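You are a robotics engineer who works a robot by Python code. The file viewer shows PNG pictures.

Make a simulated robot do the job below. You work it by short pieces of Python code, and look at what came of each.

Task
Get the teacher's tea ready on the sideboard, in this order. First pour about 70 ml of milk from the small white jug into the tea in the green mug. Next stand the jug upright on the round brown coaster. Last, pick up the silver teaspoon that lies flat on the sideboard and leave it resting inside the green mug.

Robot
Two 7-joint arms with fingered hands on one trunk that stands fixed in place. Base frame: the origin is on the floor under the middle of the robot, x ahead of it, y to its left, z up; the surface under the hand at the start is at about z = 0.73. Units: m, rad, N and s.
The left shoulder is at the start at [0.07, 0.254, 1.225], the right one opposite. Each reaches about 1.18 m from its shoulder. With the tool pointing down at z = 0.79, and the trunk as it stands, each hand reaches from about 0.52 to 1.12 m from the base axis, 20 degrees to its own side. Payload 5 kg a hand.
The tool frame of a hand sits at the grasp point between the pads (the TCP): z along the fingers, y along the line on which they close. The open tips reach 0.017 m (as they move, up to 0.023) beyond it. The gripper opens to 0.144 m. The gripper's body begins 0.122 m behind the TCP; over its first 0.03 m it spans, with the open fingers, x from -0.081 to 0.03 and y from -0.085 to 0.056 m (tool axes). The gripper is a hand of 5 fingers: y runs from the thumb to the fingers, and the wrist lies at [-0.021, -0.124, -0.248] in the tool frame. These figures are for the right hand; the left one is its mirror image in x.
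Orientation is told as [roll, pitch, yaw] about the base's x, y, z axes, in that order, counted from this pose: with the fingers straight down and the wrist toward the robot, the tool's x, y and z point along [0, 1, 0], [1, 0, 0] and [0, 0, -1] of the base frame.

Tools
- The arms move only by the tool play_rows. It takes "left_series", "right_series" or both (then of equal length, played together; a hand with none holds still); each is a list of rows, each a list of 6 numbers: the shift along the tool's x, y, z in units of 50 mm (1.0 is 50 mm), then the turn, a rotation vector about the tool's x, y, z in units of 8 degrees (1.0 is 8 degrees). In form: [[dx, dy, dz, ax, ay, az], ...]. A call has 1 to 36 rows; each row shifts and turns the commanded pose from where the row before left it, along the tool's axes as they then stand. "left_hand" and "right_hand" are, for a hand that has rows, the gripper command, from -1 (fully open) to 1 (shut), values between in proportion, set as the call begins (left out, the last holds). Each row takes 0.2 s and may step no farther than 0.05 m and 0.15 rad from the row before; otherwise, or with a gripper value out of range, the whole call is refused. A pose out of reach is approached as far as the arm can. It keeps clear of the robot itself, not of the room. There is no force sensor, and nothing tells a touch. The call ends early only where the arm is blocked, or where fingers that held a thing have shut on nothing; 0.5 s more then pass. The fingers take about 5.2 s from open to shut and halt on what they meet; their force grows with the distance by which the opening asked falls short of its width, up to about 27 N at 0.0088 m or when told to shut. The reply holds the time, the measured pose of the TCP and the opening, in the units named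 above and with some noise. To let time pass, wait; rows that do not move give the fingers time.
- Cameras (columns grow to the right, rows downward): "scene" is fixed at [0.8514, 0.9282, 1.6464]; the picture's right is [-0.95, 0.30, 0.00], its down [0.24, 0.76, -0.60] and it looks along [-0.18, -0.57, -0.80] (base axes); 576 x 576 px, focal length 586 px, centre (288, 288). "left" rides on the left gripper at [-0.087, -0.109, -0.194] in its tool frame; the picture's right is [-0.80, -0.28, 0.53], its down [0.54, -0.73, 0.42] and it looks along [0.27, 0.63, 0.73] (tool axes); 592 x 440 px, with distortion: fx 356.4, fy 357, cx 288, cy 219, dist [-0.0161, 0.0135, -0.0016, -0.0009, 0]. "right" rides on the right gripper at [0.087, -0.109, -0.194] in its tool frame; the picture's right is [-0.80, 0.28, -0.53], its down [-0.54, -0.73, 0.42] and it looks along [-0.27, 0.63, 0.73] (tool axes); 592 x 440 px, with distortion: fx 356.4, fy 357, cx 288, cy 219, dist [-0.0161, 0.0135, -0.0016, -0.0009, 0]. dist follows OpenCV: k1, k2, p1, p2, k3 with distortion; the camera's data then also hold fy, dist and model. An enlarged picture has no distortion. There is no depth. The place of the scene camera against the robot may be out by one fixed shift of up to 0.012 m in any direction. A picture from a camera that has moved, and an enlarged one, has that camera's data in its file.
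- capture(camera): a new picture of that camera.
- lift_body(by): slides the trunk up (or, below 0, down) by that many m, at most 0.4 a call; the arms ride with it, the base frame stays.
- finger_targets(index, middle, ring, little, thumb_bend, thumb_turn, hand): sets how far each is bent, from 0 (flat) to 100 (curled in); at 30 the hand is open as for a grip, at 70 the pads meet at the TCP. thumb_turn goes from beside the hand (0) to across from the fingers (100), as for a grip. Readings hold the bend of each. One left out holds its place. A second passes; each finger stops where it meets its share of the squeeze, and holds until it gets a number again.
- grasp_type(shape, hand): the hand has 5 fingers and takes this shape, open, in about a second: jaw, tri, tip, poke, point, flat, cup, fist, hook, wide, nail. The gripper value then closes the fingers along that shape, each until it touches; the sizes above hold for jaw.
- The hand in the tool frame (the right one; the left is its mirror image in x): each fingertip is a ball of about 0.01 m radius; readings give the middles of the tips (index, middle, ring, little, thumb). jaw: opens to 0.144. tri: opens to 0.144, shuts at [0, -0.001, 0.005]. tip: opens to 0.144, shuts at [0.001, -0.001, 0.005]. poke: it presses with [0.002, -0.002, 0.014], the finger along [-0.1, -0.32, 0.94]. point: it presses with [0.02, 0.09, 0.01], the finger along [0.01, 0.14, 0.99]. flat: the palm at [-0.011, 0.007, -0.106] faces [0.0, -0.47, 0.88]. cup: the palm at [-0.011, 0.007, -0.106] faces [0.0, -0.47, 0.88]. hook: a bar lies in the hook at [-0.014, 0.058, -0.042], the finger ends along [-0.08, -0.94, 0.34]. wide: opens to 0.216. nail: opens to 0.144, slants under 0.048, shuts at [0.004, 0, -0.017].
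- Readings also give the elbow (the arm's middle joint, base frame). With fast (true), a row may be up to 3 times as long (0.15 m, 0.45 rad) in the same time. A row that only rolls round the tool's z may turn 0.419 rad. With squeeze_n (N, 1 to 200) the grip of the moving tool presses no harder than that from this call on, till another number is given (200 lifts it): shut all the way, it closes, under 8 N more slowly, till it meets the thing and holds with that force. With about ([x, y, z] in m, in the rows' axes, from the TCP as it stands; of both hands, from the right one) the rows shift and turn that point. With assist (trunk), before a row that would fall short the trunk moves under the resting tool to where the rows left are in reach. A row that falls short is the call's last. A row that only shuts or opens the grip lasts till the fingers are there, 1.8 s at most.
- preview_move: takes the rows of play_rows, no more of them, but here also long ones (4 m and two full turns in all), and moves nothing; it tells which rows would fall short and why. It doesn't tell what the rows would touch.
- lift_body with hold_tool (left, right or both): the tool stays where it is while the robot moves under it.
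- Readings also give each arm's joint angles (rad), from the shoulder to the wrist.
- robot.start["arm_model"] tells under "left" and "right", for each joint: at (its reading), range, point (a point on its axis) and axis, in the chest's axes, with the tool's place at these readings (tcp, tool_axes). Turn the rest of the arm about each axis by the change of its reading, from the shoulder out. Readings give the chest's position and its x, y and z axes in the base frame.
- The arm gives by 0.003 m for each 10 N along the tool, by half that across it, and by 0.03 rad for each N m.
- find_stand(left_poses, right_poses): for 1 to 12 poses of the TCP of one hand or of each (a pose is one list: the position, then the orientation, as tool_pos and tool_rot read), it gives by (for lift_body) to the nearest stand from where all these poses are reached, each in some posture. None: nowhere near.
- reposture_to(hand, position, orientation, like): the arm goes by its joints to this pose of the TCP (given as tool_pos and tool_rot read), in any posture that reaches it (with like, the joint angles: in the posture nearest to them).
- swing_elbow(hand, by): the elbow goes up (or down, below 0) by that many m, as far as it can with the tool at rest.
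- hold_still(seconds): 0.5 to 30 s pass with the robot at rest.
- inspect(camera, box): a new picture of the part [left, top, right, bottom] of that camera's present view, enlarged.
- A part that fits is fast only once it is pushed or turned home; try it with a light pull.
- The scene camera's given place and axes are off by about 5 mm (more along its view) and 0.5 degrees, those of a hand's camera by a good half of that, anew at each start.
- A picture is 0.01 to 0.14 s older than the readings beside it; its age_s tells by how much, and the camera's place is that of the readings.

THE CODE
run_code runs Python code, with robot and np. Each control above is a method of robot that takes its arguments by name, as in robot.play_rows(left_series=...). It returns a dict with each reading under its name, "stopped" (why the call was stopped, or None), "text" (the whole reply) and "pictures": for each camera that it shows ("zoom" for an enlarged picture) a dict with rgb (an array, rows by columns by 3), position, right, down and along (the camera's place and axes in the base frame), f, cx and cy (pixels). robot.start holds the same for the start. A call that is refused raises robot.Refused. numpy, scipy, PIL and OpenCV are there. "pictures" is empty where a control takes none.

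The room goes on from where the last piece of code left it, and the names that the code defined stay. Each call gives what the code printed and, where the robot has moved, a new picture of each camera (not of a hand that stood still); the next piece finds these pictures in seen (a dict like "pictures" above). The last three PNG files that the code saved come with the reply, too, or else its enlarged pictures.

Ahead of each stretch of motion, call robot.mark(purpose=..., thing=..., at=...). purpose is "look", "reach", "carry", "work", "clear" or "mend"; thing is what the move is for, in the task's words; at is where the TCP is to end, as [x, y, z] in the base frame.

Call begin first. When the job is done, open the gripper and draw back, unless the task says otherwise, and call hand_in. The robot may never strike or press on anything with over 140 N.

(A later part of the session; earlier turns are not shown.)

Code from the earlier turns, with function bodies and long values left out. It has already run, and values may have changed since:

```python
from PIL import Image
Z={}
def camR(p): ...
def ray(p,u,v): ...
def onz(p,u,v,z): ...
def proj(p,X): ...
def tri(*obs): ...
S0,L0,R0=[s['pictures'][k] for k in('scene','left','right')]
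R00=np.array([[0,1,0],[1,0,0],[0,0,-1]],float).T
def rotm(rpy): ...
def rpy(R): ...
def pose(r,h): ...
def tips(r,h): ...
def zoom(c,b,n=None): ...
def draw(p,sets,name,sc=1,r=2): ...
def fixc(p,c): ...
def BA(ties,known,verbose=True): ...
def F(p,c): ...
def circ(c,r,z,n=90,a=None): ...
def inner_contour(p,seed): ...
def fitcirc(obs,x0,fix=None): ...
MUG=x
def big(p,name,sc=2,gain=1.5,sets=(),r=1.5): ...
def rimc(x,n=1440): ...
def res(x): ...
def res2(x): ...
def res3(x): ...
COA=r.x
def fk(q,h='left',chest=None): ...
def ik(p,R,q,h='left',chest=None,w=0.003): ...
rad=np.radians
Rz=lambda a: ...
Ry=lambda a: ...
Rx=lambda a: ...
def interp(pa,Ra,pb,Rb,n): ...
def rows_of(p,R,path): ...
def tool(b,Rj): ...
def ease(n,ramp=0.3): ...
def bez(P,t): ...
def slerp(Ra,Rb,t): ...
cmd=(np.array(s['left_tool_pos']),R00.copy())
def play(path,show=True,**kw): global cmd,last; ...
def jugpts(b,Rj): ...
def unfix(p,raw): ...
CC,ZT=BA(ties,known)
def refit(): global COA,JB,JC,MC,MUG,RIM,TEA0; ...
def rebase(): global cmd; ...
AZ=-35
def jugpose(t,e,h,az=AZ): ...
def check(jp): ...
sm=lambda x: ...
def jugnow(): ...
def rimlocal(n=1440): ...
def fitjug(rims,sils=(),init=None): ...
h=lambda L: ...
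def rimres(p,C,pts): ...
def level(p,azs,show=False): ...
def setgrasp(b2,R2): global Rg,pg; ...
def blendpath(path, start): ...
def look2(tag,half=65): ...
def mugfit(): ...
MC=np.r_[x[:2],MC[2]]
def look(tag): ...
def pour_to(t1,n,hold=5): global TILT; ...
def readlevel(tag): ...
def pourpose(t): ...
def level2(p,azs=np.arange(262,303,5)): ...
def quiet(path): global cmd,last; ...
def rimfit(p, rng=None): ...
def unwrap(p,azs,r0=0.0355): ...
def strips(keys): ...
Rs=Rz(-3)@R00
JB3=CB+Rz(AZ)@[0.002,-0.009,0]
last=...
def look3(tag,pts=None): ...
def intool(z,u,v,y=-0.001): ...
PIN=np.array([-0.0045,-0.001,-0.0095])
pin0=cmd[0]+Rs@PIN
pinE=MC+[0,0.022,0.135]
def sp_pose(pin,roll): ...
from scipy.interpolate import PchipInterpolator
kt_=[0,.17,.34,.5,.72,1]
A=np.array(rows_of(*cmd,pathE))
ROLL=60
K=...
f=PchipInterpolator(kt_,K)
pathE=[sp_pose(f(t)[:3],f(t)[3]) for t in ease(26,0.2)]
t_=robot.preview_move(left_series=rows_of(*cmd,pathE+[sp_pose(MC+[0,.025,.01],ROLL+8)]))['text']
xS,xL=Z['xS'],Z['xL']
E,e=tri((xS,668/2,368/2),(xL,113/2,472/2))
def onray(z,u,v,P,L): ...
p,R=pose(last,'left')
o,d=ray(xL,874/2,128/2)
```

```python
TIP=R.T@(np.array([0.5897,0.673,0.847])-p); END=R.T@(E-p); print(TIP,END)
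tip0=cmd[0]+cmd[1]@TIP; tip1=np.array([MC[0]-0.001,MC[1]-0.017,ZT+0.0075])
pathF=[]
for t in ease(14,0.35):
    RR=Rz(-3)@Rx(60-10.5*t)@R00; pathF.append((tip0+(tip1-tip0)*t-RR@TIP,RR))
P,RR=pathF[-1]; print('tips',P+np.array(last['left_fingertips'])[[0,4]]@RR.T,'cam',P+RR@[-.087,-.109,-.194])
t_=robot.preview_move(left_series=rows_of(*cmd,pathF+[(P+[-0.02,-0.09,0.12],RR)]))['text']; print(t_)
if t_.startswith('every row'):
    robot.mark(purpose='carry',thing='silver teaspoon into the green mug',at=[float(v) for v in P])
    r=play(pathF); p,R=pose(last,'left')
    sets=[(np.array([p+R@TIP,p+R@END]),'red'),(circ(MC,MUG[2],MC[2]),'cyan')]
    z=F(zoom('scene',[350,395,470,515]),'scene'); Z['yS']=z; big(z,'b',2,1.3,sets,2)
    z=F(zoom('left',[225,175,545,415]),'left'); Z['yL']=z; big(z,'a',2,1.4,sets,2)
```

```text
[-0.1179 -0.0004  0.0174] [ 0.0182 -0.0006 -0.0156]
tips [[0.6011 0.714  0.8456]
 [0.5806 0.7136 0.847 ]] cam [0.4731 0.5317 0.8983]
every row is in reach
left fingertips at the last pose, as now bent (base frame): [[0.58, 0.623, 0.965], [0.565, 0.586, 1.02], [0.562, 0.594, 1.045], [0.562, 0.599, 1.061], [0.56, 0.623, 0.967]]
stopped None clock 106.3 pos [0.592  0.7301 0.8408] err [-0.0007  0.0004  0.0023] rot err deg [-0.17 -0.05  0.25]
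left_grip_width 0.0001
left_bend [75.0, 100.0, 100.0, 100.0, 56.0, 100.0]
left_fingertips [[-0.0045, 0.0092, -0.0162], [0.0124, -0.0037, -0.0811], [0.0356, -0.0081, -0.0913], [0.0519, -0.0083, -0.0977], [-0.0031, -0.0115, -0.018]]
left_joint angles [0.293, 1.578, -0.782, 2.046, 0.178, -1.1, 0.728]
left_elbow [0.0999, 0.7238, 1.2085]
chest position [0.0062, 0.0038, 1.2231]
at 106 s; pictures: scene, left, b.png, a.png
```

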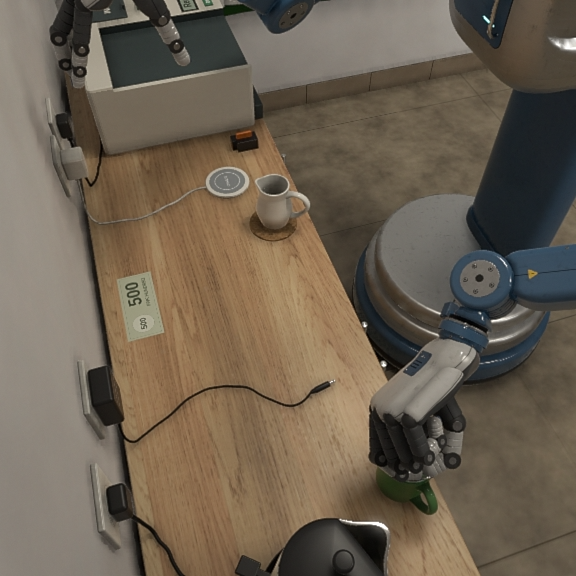

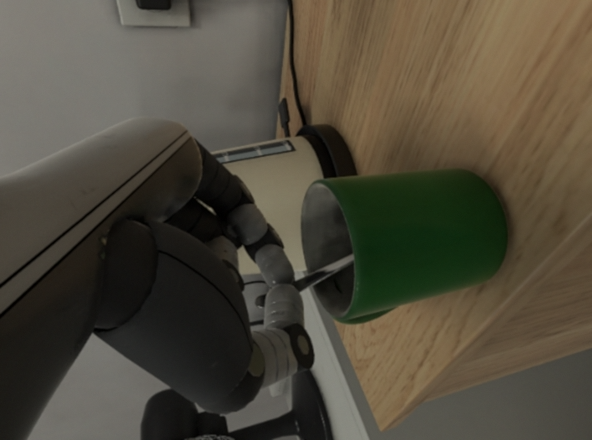

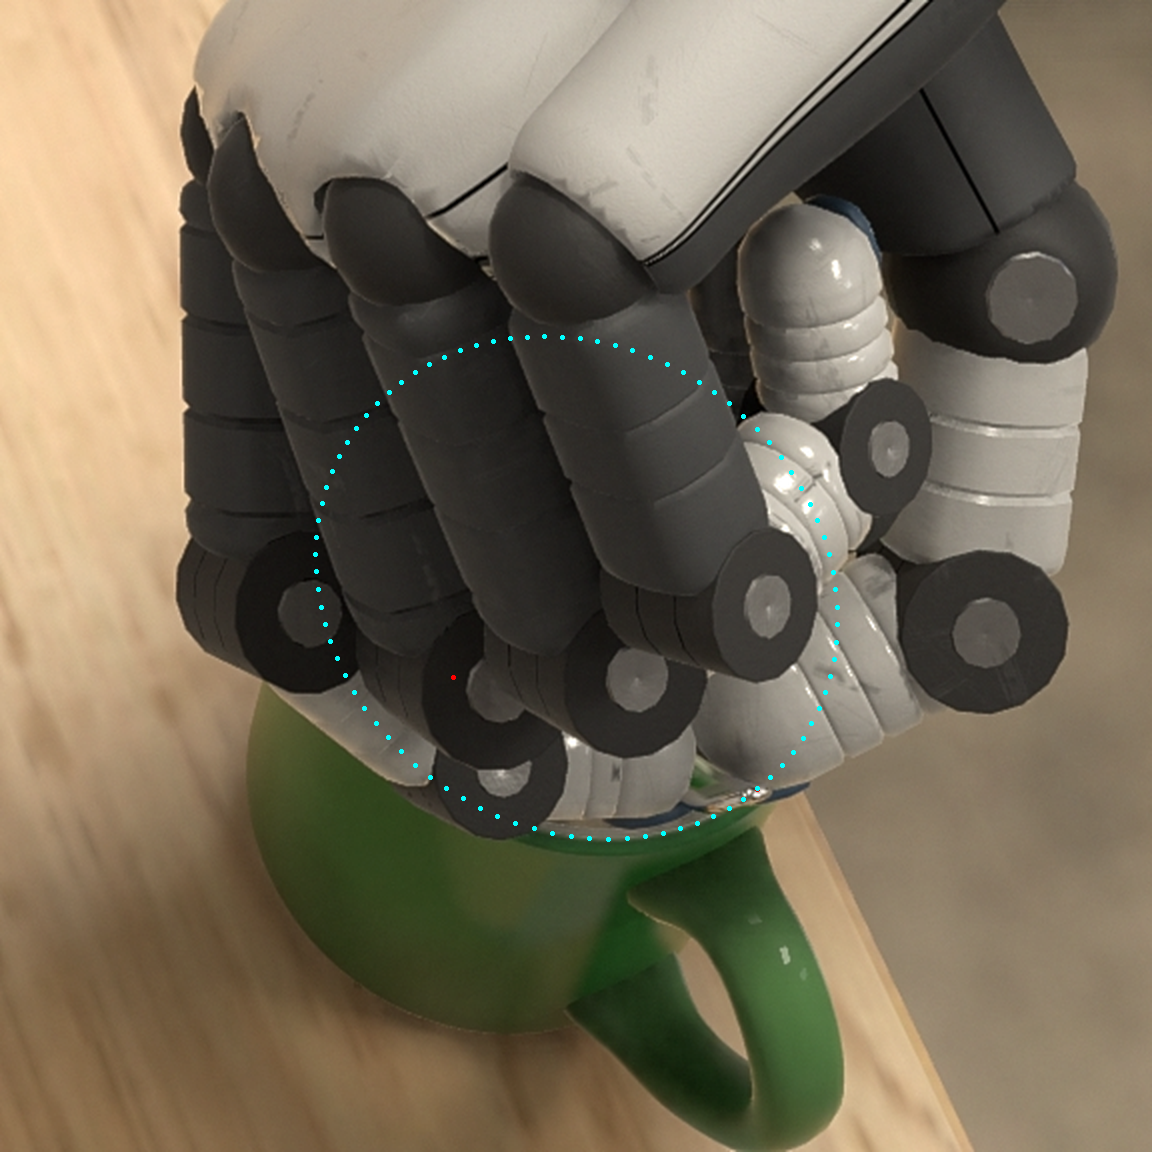

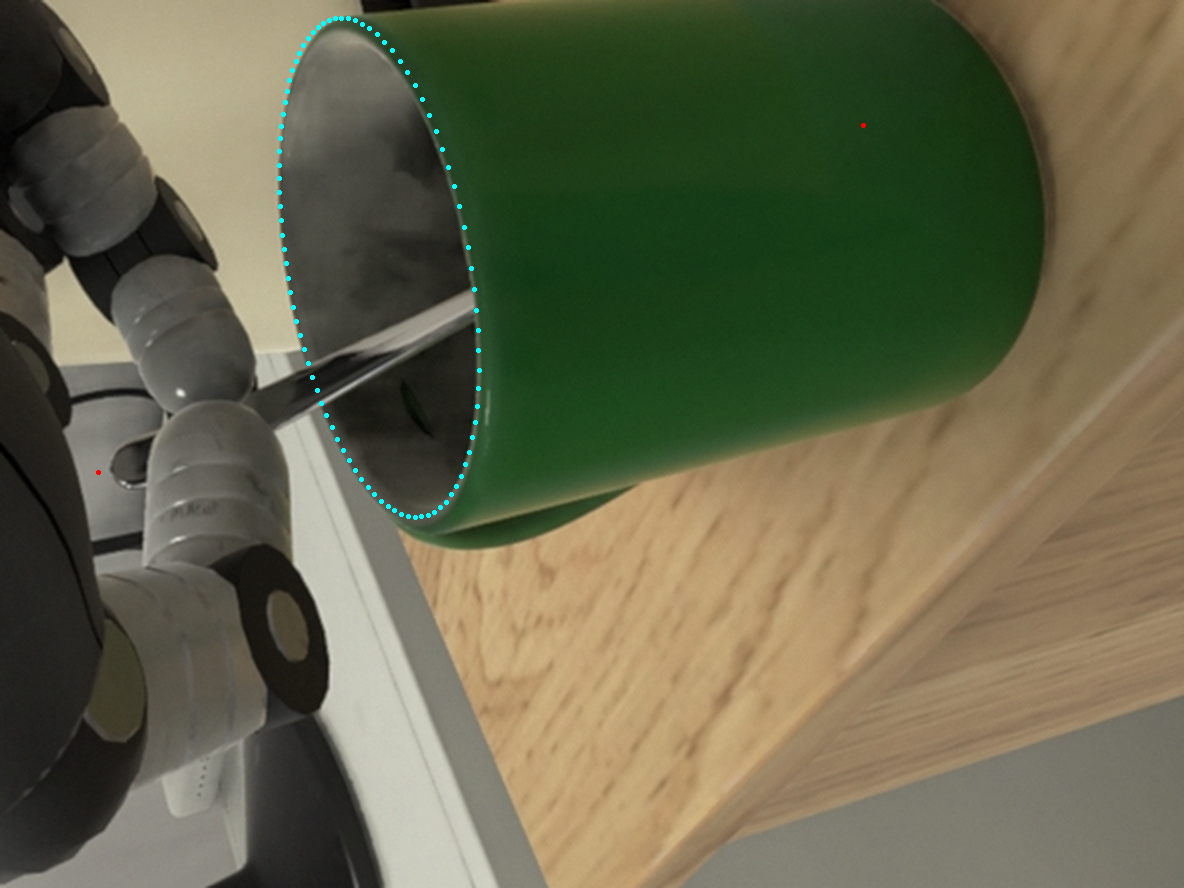

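```python
robot.mark(purpose='clear',thing='silver teaspoon',at=[float(v) for v in cmd[0]+[0.0,-0.13,0.15]])
r=play([cmd],left_hand=0.5,squeeze_n=200)
z=F(zoom('left',[225,175,545,415]),'left'); big(z,'a',2,1.4)
```

```text
stopped None clock 108.1 pos [0.592  0.73   0.8409] err [-0.0007  0.0003  0.0024] rot err deg [-0.06 -0.05  0.14]
left_grip_width 0.0358
left_bend [71.0, 93.0, 95.0, 96.0, 48.0, 100.0]
left_fingertips [[-0.0031, 0.0282, -0.0162], [0.0127, -0.0046, -0.0667], [0.0354, -0.0105, -0.079], [0.0518, -0.0119, -0.0879], [-0.0037, -0.0301, -0.0165]]
left_joint angles [0.293, 1.58, -0.782, 2.046, 0.178, -1.098, 0.728]
left_elbow [0.0992, 0.7227, 1.2138]
chest position [0.0062, 0.0038, 1.2231]
at 108 s; pictures: scene, left, a.png
```

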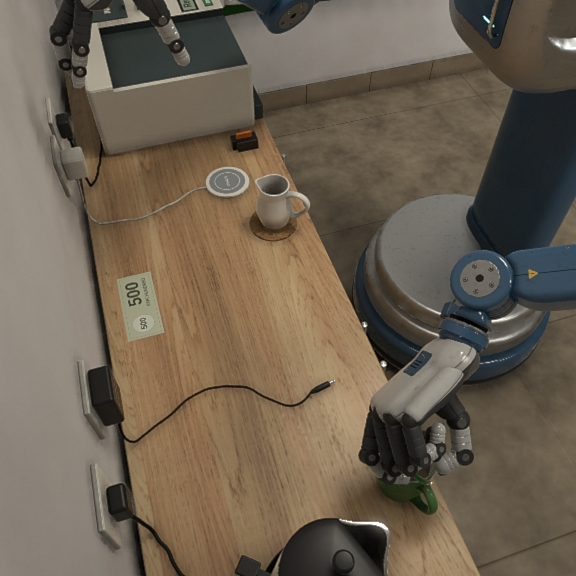

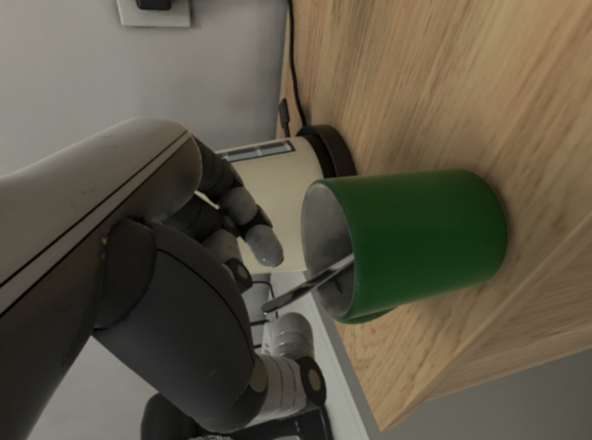

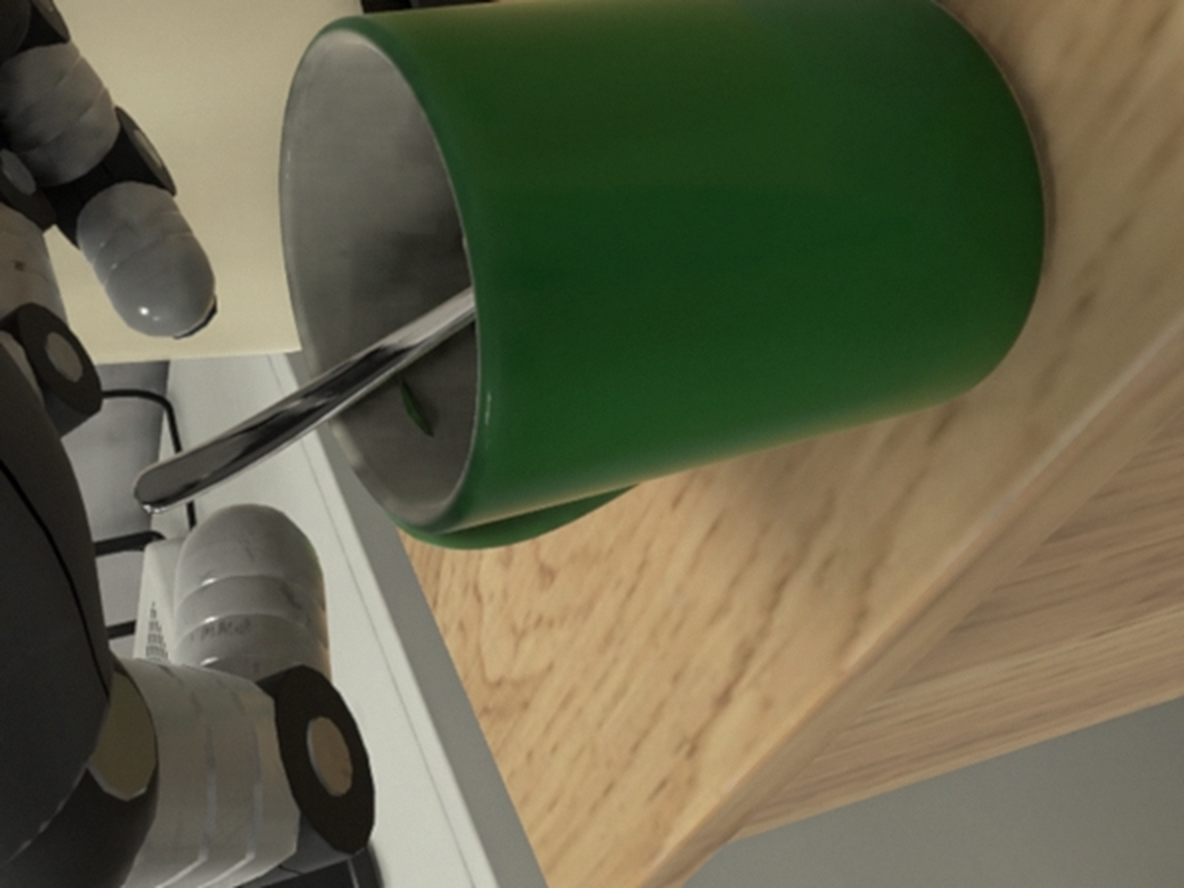

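```python
p0=cmd[0]; pe=p0+[0.01,-0.14,0.15]
pathG=[(bez([p0,p0+[0,-0.05,0.09],pe],t),cmd[1]) for t in ease(14,0.2)]
t_=robot.preview_move(left_series=rows_of(*cmd,pathG))['text']; print(t_)
if t_.startswith('every row'):
    robot.mark(purpose='clear',thing='silver teaspoon',at=[float(v) for v in pe])
    r=play(pathG,left_hand=-1)
    last=robot.hold_still(seconds=1.5); print(last['left_grip_width'])
    z=F(zoom('scene',[360,420,456,516]),'scene'); print(level2(z,np.arange(200,264,8)).round(1)); big(z,'a',1.5,1.3)
    z=F(zoom('scene',[228,158,324,254]),'scene'); big(z,'b',1.5,1.3,[(circ(COA,COA[2],ZT+.005),'red')]+jugpts(JB3,Rz(AZ-4))[:2],1)
    now=robot.capture(camera='scene')['pictures']['scene']['rgb']
    Image.fromarray(np.hstack([now,np.clip(np.abs(now.astype(int)-S0['rgb'])*3,0,255).astype(np.uint8)])).save('c.png')
```

```text
every row is in reach
left fingertips at the last pose, as now bent (base frame): [[0.629, 0.574, 0.996], [0.595, 0.547, 1.041], [0.59, 0.552, 1.066], [0.588, 0.557, 1.085], [0.571, 0.576, 0.997]]
stopped None clock 111.4 pos [0.6044 0.5893 0.9885] err [ 0.0017 -0.0004 -0.    ] rot err deg [-0.06 -0.05  0.14]
left_grip_width 0.1362
left_bend [31.0, 93.0, 95.0, 96.0, 33.0, 98.0]
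left_fingertips [[0.0, 0.08, 0.0035], [0.0127, -0.0046, -0.0667], [0.0348, -0.0105, -0.0777], [0.0518, -0.0119, -0.0879], [0.0008, -0.0831, 0.002]]
left_joint angles [0.555, 1.405, -0.632, 2.306, 0.387, -1.585, 0.438]
left_elbow [0.1463, 0.7132, 1.1572]
chest position [0.0064, 0.0033, 1.2235]
0.1362
[75.4 74.6 75.  75.4 75.8 75.8 75.4 75.4]
at 117 s; pictures: scene, left, a.png, b.png, c.png
```

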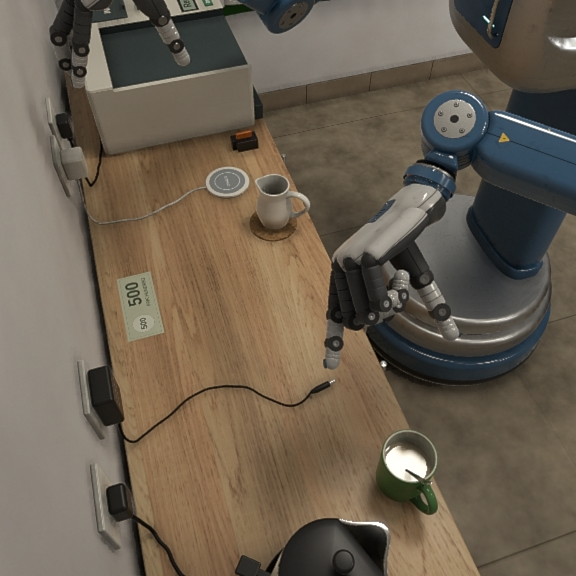

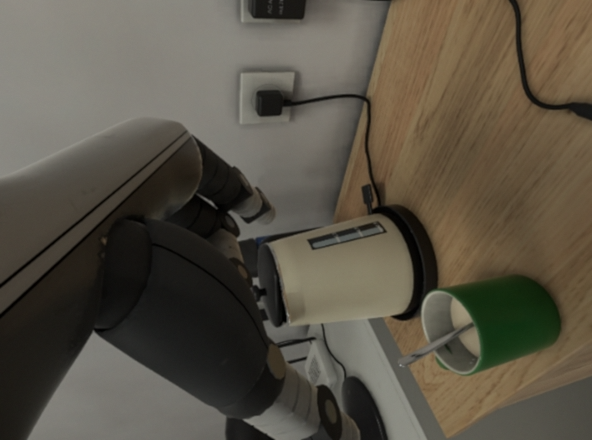

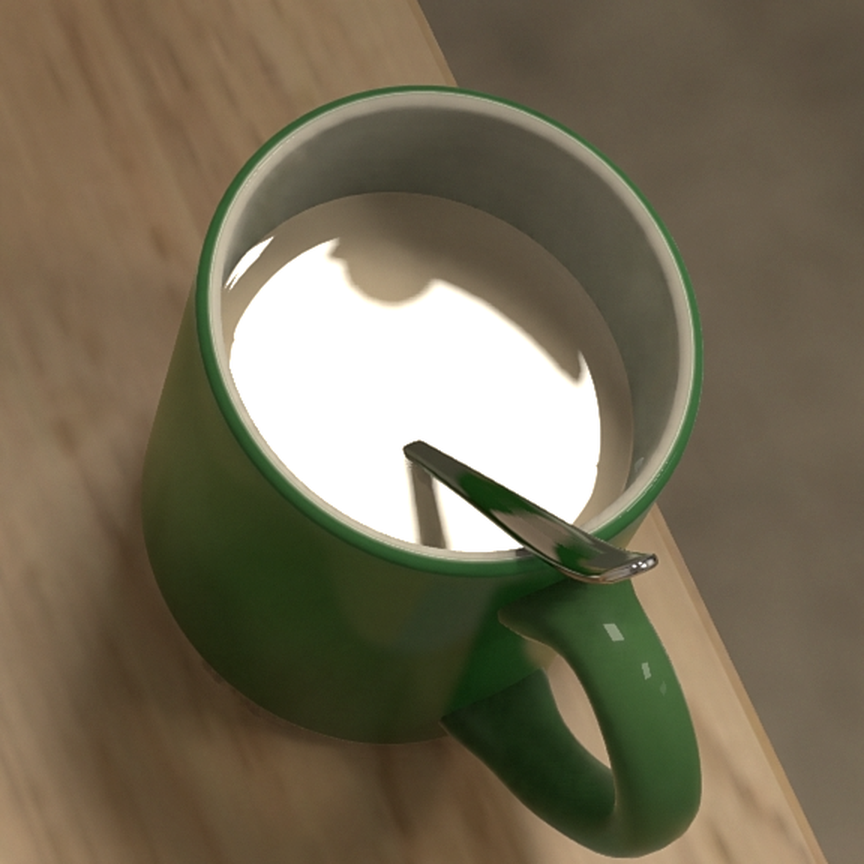

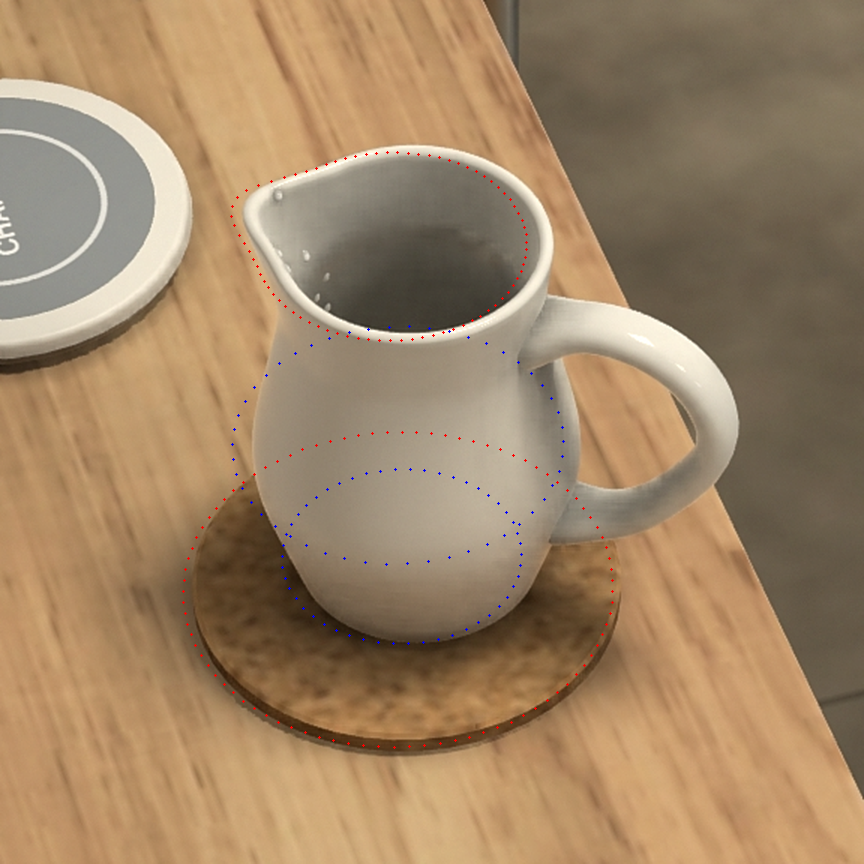

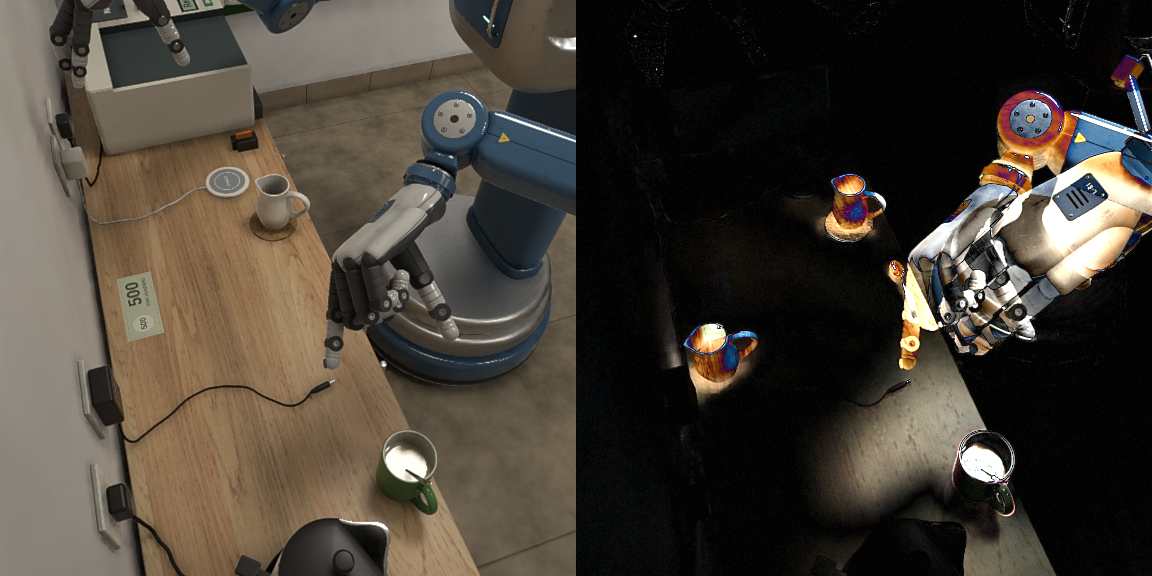

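Request:
hand_in()

```text
Handed in.
```

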